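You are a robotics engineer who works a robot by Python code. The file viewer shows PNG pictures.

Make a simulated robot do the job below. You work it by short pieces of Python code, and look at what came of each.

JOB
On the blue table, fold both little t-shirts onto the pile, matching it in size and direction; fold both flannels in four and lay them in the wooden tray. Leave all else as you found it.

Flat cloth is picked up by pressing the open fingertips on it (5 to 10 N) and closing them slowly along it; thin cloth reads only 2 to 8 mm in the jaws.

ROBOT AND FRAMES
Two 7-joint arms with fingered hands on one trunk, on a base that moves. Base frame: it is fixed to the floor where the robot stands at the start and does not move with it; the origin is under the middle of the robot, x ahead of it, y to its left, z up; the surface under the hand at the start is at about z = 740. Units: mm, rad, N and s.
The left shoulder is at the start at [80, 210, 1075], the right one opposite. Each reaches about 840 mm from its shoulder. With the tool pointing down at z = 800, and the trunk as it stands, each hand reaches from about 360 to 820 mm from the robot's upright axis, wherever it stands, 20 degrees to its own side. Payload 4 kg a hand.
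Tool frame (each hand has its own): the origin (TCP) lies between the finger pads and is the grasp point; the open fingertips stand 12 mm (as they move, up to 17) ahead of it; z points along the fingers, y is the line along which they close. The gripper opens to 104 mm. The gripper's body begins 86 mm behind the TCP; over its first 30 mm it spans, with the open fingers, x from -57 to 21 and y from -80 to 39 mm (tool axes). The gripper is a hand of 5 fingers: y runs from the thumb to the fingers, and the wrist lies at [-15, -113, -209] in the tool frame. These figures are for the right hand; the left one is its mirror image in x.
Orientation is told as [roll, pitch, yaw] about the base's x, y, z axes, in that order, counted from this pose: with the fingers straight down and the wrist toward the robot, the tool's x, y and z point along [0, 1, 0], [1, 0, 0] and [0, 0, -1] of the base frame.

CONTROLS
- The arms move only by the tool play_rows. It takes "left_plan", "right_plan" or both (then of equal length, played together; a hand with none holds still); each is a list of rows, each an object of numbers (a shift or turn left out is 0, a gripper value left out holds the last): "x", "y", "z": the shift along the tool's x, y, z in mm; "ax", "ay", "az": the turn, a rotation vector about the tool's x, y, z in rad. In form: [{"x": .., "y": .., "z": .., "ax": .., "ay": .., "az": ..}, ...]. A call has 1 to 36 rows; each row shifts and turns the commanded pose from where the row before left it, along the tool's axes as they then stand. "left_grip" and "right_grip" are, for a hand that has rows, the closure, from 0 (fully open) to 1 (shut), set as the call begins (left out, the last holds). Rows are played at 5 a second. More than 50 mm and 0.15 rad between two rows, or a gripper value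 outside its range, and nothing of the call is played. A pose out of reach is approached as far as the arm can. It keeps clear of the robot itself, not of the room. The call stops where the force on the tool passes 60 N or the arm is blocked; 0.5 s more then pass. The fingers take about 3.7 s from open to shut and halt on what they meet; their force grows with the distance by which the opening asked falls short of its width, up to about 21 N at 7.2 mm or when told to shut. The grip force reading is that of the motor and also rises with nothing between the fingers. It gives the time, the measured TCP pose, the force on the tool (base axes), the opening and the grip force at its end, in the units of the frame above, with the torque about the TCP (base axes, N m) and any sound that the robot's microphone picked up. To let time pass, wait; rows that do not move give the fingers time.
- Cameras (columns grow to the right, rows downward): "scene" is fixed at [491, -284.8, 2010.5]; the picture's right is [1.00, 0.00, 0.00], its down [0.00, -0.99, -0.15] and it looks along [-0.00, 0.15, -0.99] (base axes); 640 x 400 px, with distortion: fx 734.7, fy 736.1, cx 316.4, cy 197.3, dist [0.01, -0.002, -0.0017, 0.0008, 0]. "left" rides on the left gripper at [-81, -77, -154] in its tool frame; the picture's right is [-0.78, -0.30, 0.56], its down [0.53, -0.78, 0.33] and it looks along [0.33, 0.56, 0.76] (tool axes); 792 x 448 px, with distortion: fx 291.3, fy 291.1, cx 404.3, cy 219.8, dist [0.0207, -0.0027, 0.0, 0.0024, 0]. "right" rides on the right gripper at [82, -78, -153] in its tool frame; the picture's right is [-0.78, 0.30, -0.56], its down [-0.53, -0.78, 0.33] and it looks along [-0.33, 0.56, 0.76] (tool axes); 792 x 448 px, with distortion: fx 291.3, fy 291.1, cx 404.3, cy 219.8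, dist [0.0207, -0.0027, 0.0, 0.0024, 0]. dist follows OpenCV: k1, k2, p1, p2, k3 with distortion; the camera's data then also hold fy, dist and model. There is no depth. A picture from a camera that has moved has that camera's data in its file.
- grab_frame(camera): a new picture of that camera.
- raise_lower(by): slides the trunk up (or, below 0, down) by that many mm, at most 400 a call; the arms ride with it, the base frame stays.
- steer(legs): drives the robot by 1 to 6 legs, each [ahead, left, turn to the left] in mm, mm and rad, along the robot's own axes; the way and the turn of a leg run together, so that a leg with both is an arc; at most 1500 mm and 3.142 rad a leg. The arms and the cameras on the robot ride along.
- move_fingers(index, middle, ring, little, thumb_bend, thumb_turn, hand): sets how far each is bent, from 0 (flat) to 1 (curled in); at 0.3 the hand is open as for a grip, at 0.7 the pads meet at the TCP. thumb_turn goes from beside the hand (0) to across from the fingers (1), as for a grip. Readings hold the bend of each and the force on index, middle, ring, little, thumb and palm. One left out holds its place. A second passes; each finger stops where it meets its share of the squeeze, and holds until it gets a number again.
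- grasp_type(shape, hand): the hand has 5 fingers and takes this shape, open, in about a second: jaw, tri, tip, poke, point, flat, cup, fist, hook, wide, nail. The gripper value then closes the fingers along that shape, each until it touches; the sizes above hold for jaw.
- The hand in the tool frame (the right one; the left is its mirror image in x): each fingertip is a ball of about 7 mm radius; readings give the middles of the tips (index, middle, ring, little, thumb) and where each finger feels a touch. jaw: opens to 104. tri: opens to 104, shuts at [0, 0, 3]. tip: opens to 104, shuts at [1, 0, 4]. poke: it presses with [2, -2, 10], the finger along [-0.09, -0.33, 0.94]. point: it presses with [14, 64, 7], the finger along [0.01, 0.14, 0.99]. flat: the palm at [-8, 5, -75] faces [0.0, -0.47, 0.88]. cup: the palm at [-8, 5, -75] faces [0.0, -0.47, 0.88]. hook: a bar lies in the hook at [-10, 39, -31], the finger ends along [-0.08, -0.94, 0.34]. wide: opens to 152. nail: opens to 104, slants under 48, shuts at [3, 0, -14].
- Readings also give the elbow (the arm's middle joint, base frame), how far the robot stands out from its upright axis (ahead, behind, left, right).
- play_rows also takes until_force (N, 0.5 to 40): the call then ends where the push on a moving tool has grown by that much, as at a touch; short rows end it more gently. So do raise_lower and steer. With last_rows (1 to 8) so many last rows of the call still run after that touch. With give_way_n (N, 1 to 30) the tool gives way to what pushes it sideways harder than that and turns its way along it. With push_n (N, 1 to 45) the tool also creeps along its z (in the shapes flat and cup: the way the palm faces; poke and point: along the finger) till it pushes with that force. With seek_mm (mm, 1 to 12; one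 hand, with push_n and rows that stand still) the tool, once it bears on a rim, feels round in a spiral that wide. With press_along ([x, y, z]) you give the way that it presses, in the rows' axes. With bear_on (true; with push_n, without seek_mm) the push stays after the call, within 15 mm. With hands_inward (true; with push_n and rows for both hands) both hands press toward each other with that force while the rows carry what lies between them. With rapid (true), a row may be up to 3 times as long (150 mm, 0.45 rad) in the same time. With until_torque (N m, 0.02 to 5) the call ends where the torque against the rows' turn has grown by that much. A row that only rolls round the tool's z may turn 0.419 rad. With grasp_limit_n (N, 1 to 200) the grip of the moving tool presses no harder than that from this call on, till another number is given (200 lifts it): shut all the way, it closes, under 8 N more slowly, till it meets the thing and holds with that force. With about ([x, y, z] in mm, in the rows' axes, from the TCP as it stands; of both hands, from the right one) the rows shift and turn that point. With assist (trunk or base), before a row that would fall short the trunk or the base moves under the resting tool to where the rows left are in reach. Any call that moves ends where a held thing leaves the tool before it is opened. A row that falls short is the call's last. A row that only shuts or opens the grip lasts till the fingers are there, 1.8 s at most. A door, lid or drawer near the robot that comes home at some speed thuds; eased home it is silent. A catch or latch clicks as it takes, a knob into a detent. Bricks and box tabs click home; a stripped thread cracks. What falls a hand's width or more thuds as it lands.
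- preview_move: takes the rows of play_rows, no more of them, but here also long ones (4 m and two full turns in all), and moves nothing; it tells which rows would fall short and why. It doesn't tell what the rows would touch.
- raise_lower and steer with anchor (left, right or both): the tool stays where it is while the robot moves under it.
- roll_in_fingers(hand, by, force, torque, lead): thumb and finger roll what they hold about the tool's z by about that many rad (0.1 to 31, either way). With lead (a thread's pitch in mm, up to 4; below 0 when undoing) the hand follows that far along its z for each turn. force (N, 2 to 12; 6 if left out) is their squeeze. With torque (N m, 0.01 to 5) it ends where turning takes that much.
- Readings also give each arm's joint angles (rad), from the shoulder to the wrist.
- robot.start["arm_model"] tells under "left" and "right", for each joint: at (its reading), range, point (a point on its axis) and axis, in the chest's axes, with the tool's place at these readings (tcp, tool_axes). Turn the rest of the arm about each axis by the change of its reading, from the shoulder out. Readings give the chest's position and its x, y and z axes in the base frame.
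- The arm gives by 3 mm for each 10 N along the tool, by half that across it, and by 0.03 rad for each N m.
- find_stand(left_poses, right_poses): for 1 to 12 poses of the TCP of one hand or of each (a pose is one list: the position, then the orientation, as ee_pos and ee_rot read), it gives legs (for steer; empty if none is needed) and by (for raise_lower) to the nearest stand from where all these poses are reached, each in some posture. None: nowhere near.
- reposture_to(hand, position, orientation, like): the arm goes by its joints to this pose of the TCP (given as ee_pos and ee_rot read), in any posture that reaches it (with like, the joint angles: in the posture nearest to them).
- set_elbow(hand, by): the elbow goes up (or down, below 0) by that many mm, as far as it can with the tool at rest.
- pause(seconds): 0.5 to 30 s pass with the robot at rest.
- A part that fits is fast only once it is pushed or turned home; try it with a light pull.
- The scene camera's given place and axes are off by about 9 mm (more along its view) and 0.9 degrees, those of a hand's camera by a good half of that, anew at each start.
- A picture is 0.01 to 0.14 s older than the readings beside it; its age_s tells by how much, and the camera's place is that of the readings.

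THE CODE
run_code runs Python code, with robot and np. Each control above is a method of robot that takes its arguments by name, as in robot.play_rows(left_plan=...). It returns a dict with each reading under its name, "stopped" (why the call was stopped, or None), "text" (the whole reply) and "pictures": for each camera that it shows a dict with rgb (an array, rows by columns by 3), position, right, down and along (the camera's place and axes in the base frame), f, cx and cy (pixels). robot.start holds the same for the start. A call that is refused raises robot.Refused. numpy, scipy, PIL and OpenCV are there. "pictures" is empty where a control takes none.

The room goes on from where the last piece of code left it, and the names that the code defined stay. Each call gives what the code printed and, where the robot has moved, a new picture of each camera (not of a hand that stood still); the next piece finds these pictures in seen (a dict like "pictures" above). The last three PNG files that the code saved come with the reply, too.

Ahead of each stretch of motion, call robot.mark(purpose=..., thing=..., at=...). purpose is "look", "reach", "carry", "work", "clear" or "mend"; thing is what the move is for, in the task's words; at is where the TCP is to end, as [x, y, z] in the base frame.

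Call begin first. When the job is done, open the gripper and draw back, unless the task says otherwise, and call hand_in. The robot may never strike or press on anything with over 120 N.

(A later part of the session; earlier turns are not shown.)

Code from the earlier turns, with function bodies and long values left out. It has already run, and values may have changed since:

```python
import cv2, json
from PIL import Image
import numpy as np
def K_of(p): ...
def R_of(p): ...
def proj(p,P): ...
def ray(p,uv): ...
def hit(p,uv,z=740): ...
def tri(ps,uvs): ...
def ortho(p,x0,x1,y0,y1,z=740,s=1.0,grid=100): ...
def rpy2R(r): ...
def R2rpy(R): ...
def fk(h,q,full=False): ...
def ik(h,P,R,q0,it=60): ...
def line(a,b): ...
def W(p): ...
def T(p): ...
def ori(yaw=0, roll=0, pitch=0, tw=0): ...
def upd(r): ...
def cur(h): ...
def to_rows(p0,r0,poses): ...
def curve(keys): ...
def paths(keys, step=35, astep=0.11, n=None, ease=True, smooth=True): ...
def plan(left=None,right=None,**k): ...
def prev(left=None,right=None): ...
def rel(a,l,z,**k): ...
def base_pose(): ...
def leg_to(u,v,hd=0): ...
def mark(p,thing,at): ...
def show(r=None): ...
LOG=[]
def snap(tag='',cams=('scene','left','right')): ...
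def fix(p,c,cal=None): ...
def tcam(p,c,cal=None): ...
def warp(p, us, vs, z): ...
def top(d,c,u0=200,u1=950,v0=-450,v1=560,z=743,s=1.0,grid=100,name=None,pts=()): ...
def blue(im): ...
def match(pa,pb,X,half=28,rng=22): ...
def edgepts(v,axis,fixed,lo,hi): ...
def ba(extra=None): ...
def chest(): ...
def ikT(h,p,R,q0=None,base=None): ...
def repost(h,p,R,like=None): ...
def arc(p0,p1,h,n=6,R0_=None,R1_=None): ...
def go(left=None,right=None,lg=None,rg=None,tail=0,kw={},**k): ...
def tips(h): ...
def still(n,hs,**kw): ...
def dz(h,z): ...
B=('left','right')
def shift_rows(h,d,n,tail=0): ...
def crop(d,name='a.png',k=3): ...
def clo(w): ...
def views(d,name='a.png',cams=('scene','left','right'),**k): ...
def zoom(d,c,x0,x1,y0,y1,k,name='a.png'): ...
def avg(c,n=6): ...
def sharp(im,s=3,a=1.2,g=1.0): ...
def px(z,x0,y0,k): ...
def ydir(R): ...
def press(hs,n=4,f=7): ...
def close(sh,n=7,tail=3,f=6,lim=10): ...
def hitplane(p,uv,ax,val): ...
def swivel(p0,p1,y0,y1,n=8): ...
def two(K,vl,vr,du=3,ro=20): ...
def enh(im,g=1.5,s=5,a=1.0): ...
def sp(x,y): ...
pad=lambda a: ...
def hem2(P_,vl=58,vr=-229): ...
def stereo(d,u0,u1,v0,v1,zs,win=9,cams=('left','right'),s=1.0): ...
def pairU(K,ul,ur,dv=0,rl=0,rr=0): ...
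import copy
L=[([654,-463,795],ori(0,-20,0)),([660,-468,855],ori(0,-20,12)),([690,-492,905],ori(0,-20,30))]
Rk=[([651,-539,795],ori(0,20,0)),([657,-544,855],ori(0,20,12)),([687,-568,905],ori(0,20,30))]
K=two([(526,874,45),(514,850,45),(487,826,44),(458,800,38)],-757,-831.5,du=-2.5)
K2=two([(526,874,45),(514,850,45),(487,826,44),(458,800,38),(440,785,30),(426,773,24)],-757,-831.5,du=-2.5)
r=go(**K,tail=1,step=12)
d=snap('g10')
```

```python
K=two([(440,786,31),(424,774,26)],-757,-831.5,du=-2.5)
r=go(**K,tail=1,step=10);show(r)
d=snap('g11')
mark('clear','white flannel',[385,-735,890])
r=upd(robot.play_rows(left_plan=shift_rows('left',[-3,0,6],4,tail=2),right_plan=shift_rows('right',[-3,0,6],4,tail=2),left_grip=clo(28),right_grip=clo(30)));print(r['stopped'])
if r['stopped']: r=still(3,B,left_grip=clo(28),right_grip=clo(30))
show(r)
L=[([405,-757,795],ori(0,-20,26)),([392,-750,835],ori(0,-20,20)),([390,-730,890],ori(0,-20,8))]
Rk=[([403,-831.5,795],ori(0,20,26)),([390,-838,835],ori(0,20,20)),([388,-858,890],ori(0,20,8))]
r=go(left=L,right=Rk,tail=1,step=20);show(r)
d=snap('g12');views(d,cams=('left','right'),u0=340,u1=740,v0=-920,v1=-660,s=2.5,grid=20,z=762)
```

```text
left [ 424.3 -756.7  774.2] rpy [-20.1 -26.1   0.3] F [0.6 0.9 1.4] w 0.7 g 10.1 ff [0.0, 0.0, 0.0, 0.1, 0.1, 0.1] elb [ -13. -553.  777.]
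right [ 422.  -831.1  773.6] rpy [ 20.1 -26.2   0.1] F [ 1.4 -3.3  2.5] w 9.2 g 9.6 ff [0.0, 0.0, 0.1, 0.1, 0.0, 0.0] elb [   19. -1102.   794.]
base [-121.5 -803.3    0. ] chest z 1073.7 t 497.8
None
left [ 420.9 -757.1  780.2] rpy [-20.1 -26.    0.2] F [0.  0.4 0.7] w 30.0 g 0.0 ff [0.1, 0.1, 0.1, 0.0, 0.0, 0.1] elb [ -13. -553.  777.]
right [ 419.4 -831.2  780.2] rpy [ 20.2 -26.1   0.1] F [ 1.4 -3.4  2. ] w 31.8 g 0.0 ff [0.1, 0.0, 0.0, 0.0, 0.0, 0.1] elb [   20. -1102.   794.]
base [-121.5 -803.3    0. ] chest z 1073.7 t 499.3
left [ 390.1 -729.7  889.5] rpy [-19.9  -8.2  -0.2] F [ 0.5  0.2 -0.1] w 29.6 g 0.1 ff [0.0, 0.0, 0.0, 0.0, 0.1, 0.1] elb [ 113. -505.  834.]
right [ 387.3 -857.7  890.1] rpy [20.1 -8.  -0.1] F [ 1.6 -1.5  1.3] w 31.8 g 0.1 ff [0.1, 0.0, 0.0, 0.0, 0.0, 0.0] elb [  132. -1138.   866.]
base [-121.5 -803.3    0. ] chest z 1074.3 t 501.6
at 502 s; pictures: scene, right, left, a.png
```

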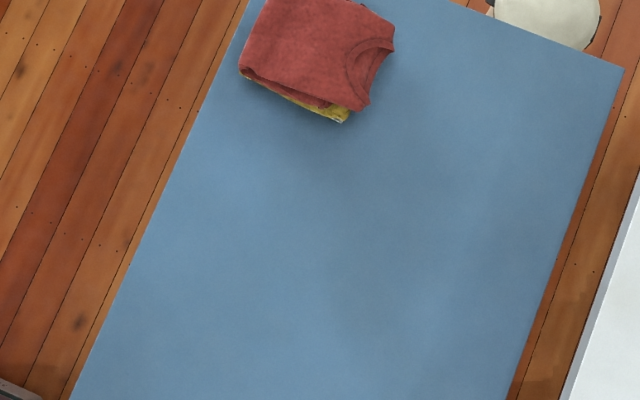

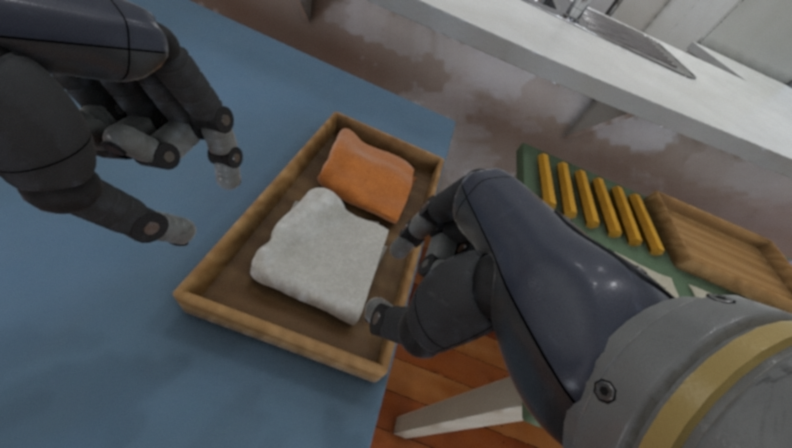

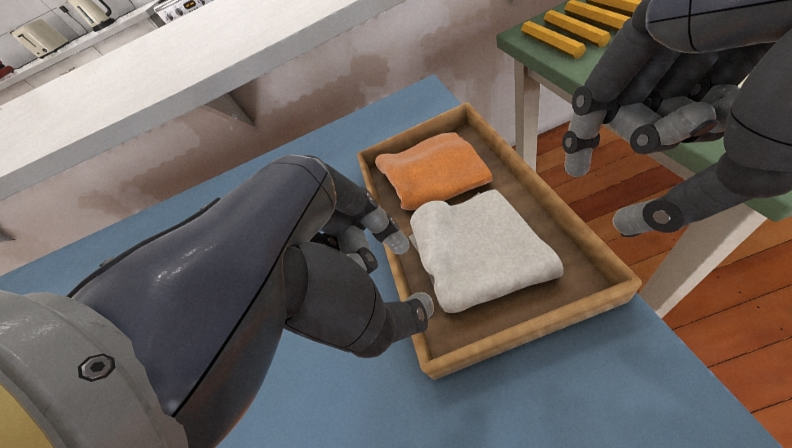

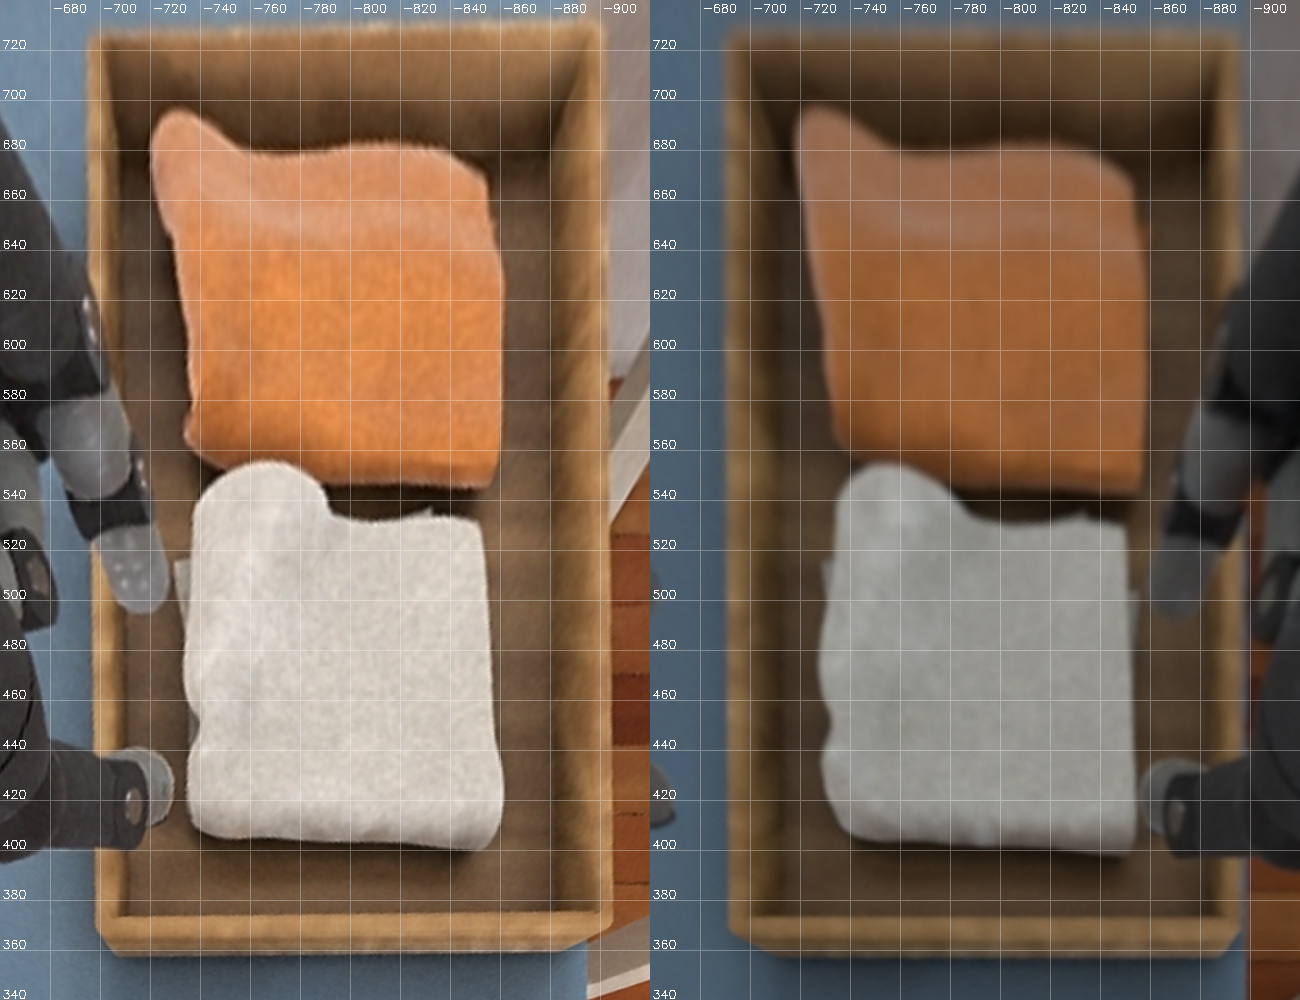

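```python
mark('work','white flannel',[497,-757,770])
r=go(left=[([470,-750,830],ori(0,-20,3)),([497,-757,798],ori(0,-20,0))],tail=0,step=30)
r=upd(robot.play_rows(left_plan=shift_rows('left',[0,0,-34],8),until_force=5));print(r['stopped']);show(r)
d=snap('h1');crop(d)
```

```text
stopped in row 8 (left hand): the force on the tool changed by as much as was asked; the commanded pose now lies on the row's line, as far along as the tool got
STOPPED stopped in row 8 (left hand): the force on the tool changed by as much as was asked; the commanded pose now lies on the row's line, as far along as the tool got
left [ 496.6 -756.9  768.7] rpy [-20.1   0.2  -0.1] F [0.3 0.7 4. ] w 29.6 g 0.1 ff [0.0, 0.0, 0.0, 0.1, 0.0, 0.1] elb [ 142. -528.  847.]
right [ 387.4 -857.9  889.8] rpy [20.1 -8.  -0.1] F [ 1.1 -1.2  1.5] w 31.8 g 0.1 ff [0.1, 0.0, 0.0, 0.1, 0.0, 0.0] elb [  132. -1138.   865.]
base [-121.5 -803.3    0. ] chest z 1073.4 t 505.7
at 506 s; pictures: scene, left, a.png
```

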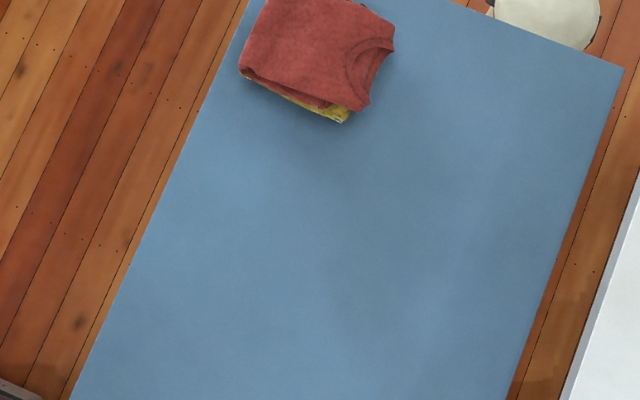

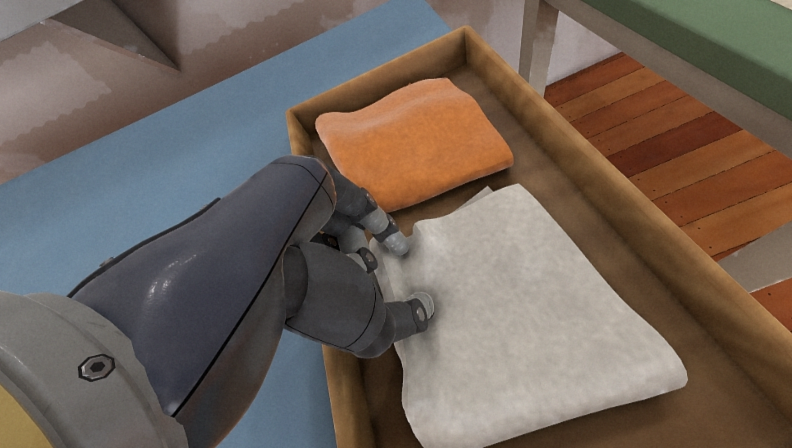

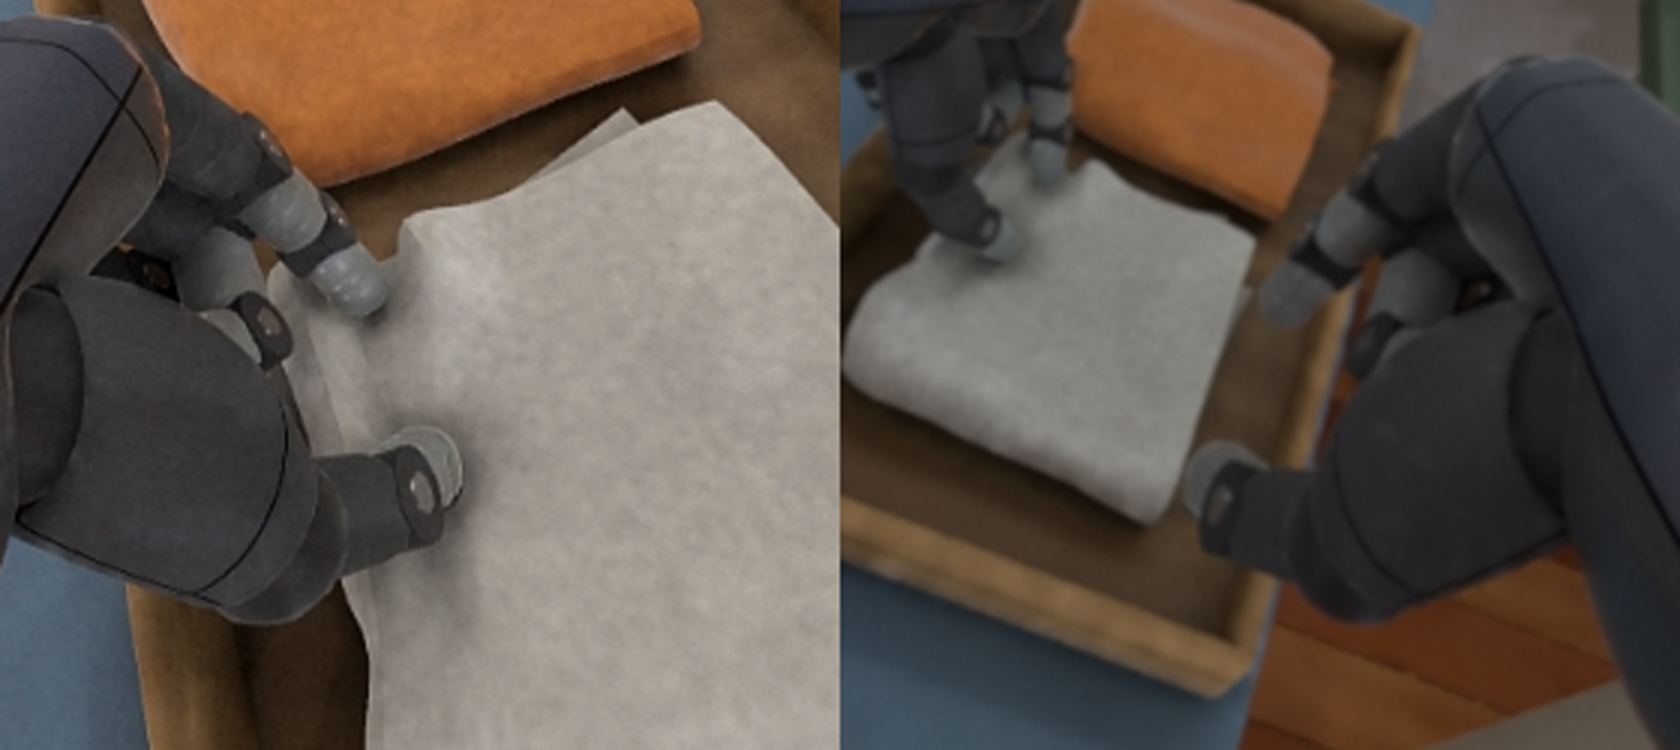

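```python
mark('clear','white flannel',[390,-720,900])
r=go(left=[([495,-756,800],ori(0,-20,0)),([440,-740,860],ori(0,-20,4)),([390,-728,892],ori(0,-20,8))],tail=2,step=30);show(r)
d=snap('h2');views(d,cams=('left','right'),u0=340,u1=740,v0=-920,v1=-660,s=2.5,grid=20,z=762)
```

```text
left [ 389.4 -728.   890.6] rpy [-19.9  -8.4   0.3] F [0.1 0.6 0.2] w 26.3 g 0.1 ff [0.1, 0.0, 0.1, 0.1, 0.0, 0.1] elb [ 114. -506.  832.]
right [ 387.6 -857.7  889.9] rpy [20.1 -8.  -0.1] F [ 0.3 -1.4  1.8] w 31.8 g 0.0 ff [0.0, 0.0, 0.0, 0.1, 0.0, 0.1] elb [  133. -1138.   865.]
base [-121.5 -803.3    0. ] chest z 1073.2 t 507.9
at 508 s; pictures: scene, left, a.png
```

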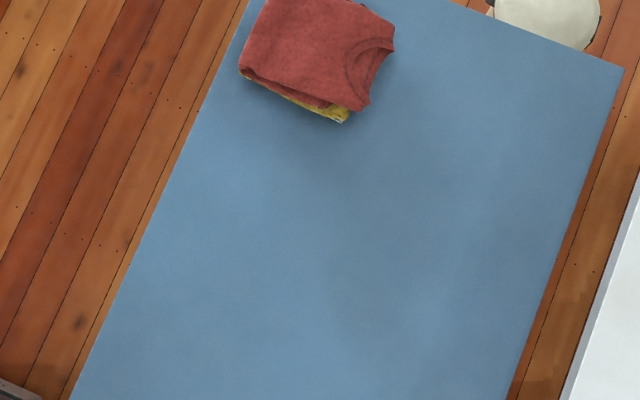

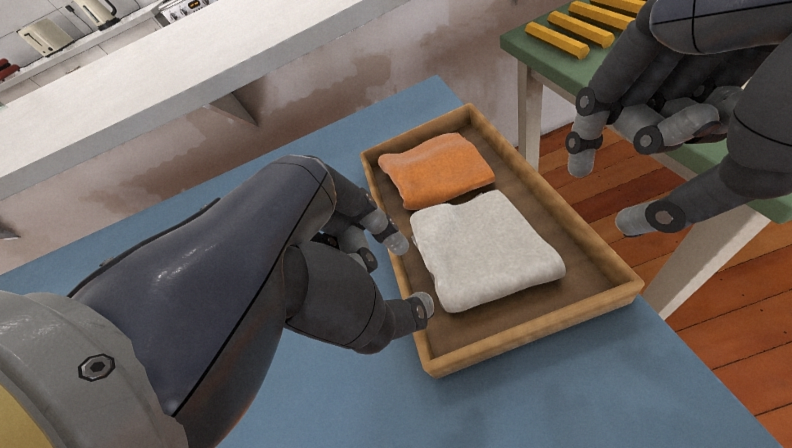

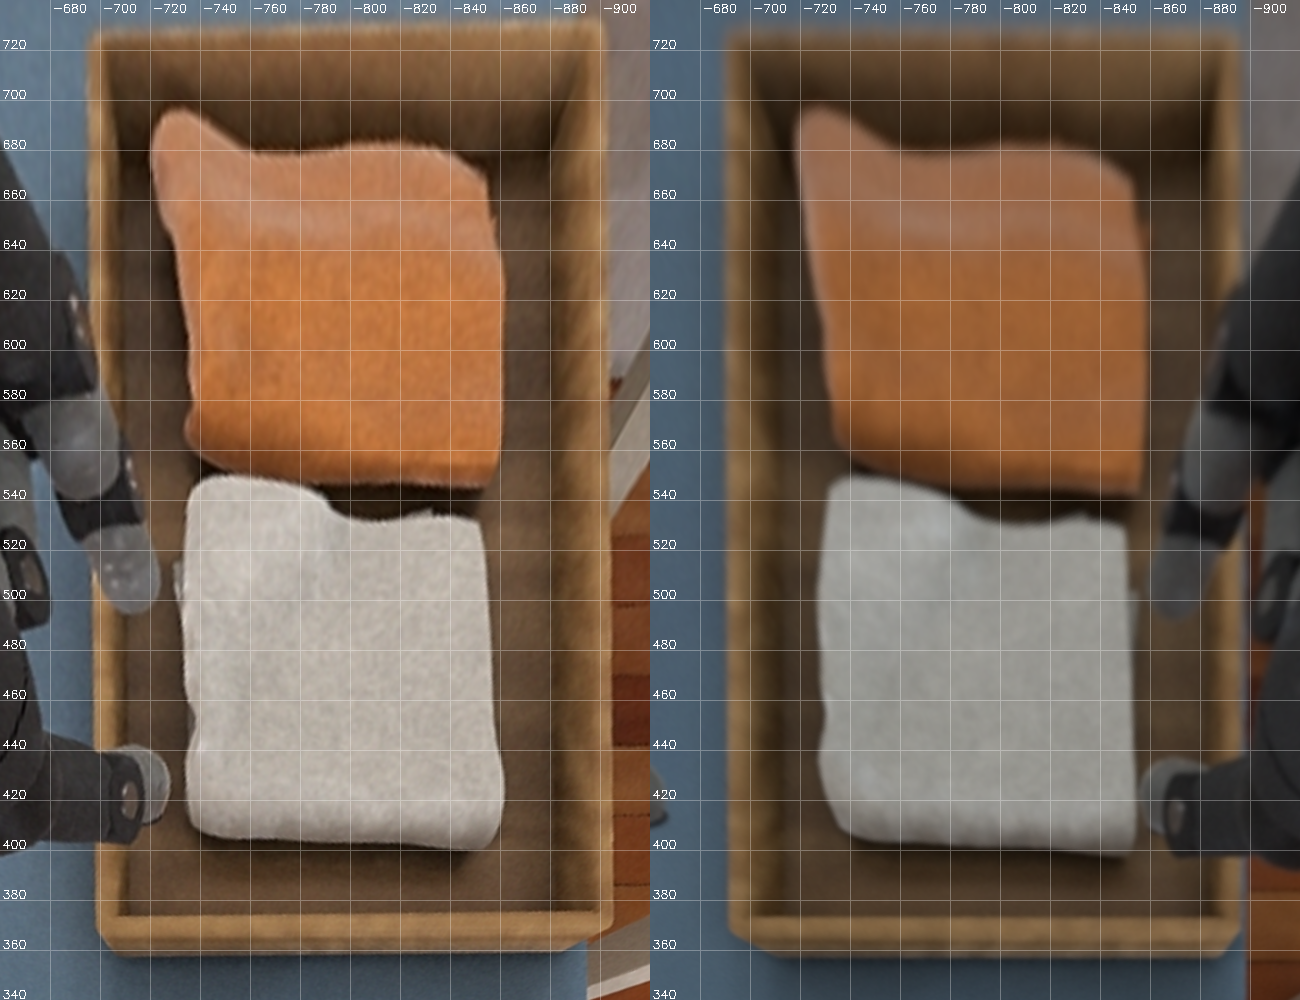

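```python
x=[x for x in LOG if x['tag']=='r21'][-1]
Image.fromarray(cv2.resize(np.hstack([x['left']['rgb'][140:380,370:680],x['right']['rgb'][140:380,140:450]]),None,fx=3,fy=3,interpolation=cv2.INTER_CUBIC)).save('a.png')
im=np.mean([robot.grab_frame(camera='scene')['pictures']['scene']['rgb'].astype(float) for _ in range(6)],0).astype(np.uint8)
dd=copy.deepcopy({'scene':d['scene']});dd['scene']['rgb']=im
x0=LOG[0]
Image.fromarray(np.hstack([top(dd,'scene',230,560,190,480,z=818,s=2.5,grid=20),top(x0,'scene',230,560,190,480,z=772,s=2.5,grid=20)])).save('b.png')
```

```text
at 508 s; pictures: a.png, b.png
```

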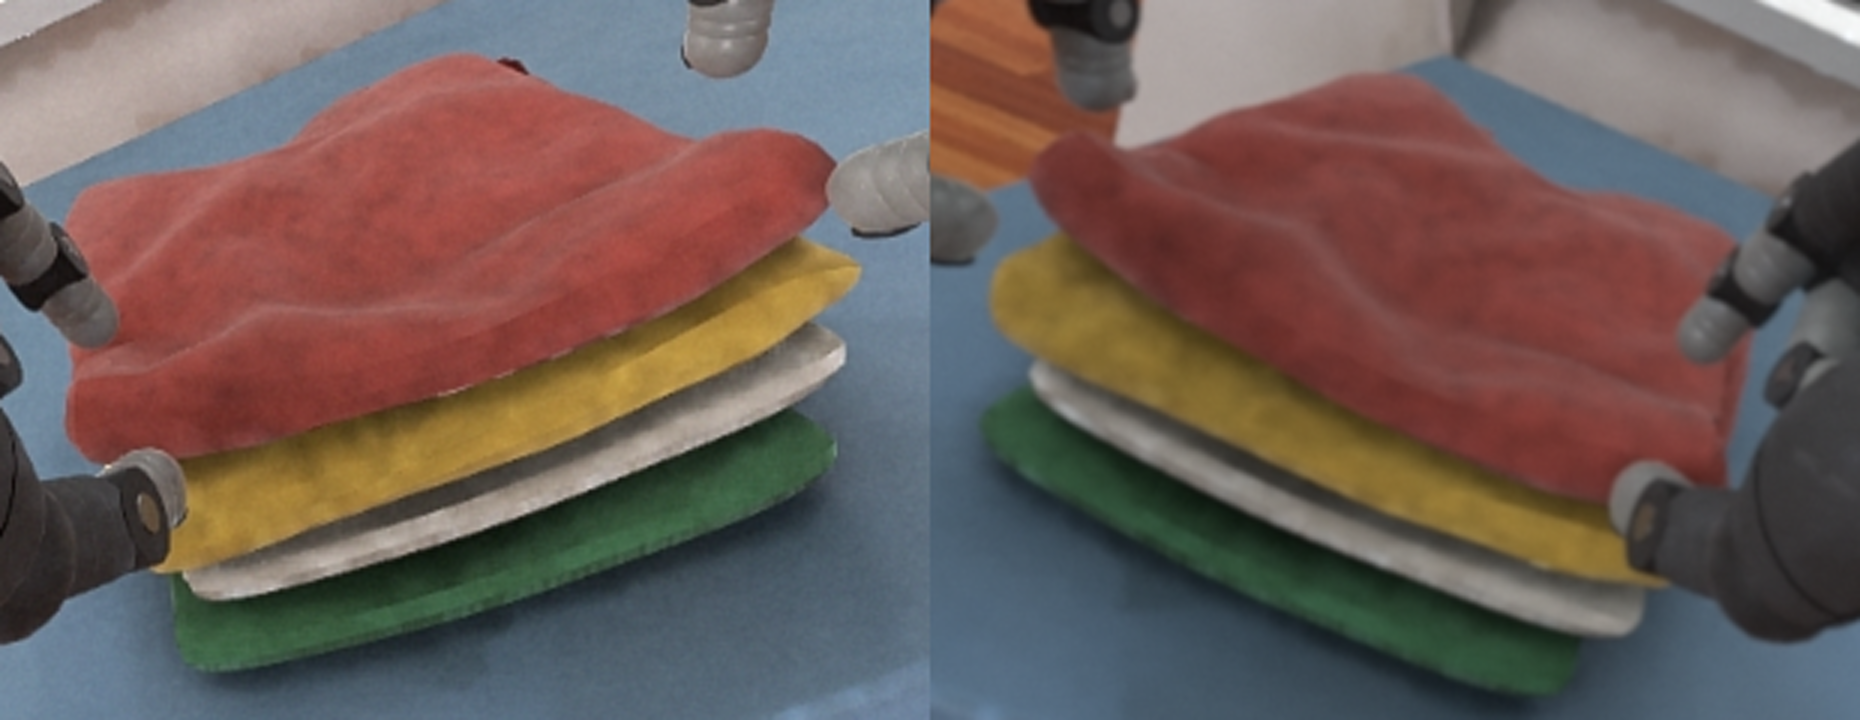

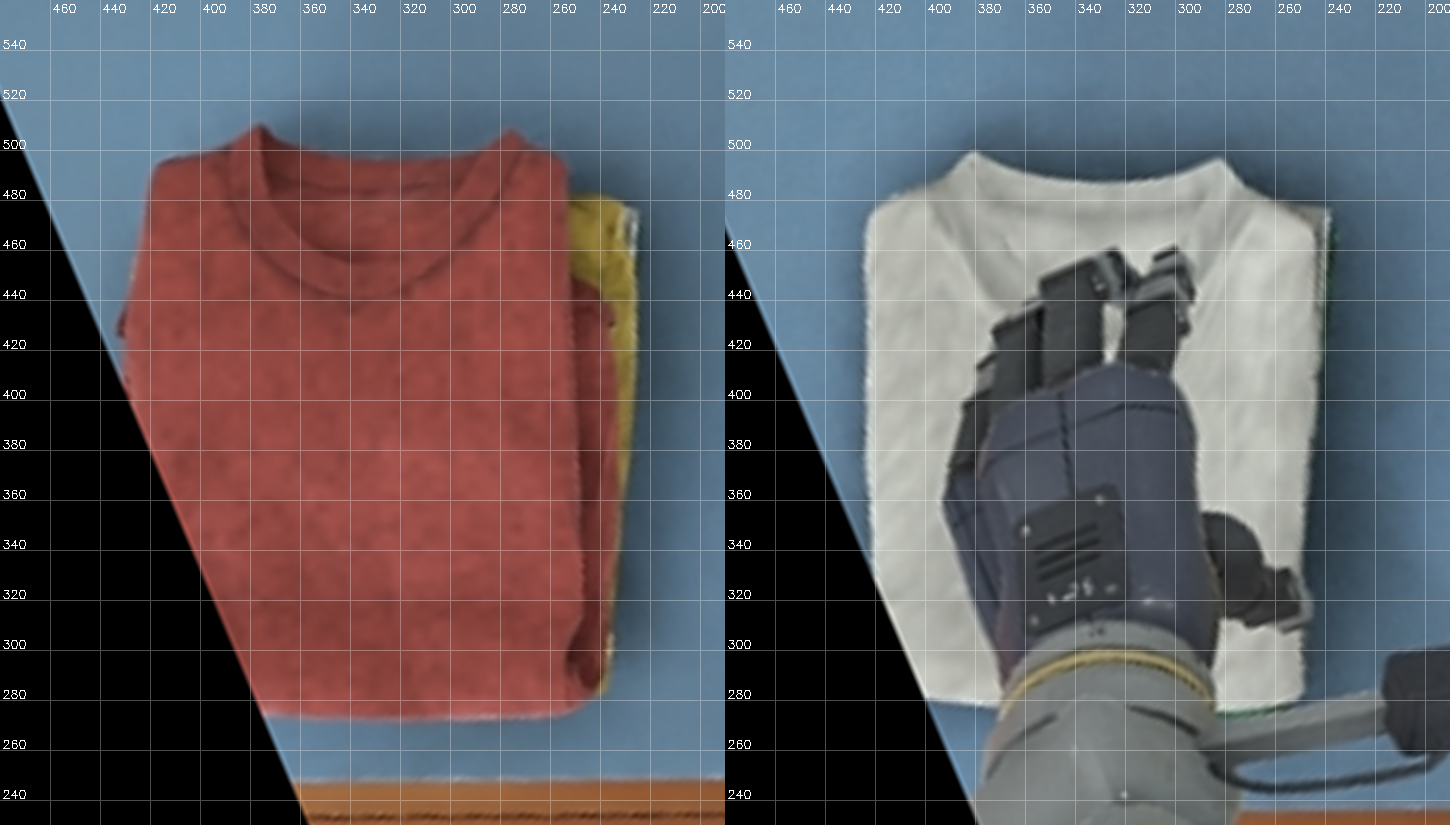

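```python
mark('clear','flannels',[300,-700,965])
L=[([300,-700,965],ori(0,-15,6))];Rk=[([300,-900,965],ori(0,15,6))]
print(prev(L,Rk)[:60])
r=go(left=L,right=Rk,lg=0,rg=0,tail=6,step=25);show(r)
d=snap('end');views(d,cams=('left','right'),u0=220,u1=900,v0=-950,v1=-380,s=1.4,grid=50,z=760)
```

```text
every row is in reach
left fingertips at the last pose, as n
left [ 301.  -700.   965.4] rpy [-15.1  -6.   -0.1] F [-0.7  0.8  0.7] w 95.1 g 0.2 ff [0.0, 0.0, 0.1, 0.0, 0.1, 0.0] elb [ 166. -462.  902.]
right [ 299.7 -899.6  965.1] rpy [15.2 -6.  -0. ] F [ 0.3 -1.9  2.3] w 92.5 g 0.2 ff [0.0, 0.0, 0.0, 0.1, 0.1, 0.0] elb [  165. -1174.   932.]
base [-121.5 -803.3    0. ] chest z 1072.9 t 510.6
at 512 s; pictures: scene, right, left, a.png
```

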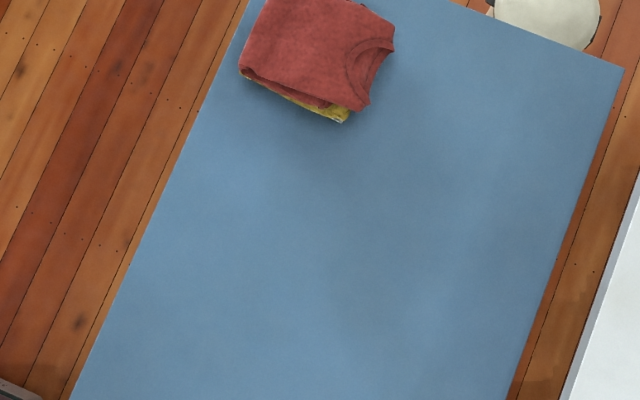

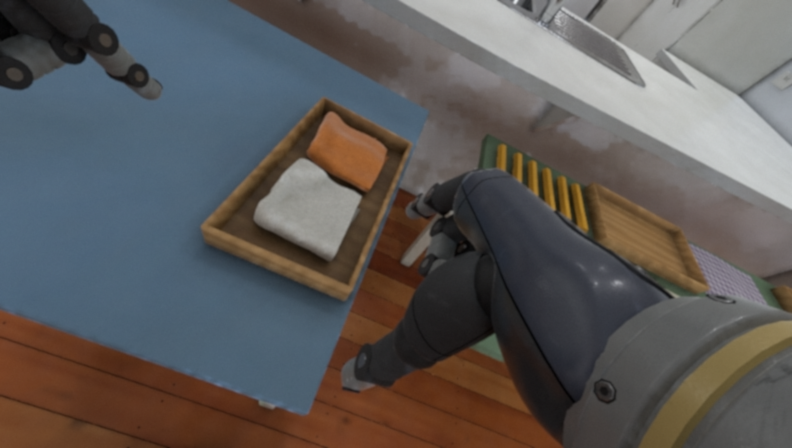

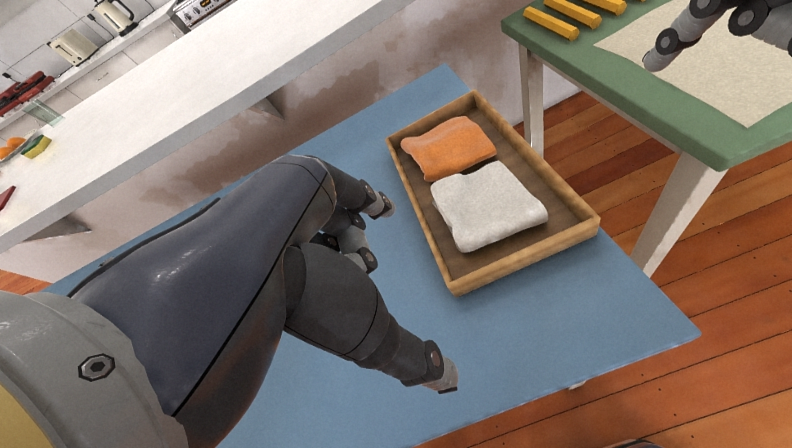

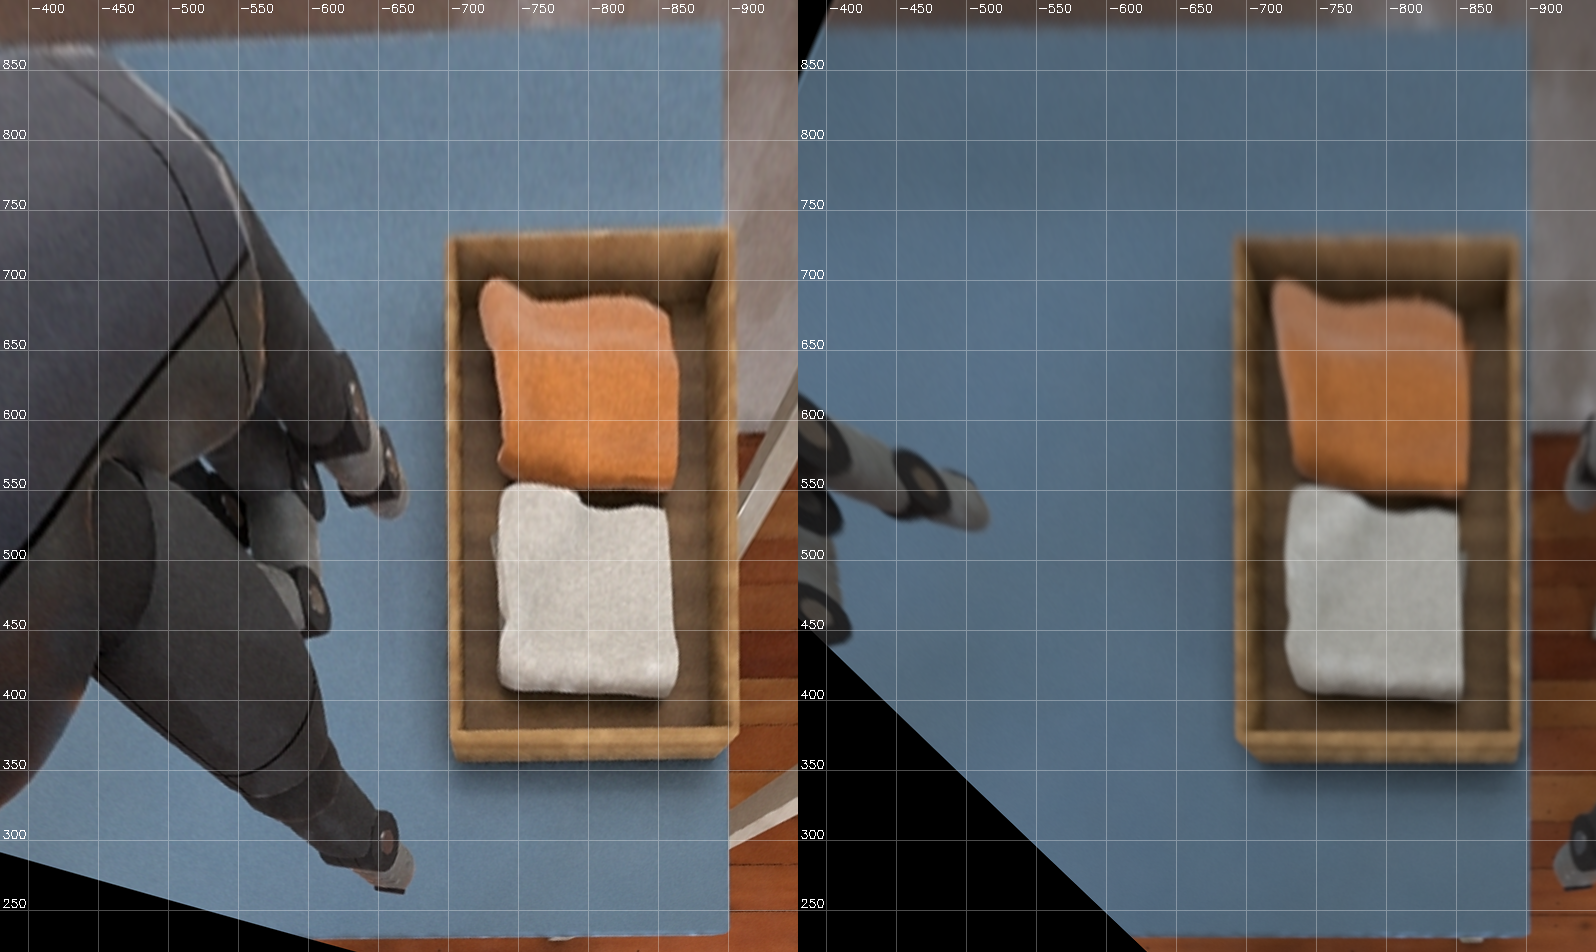

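Request:
hand_in()

```text
Handed in.
```

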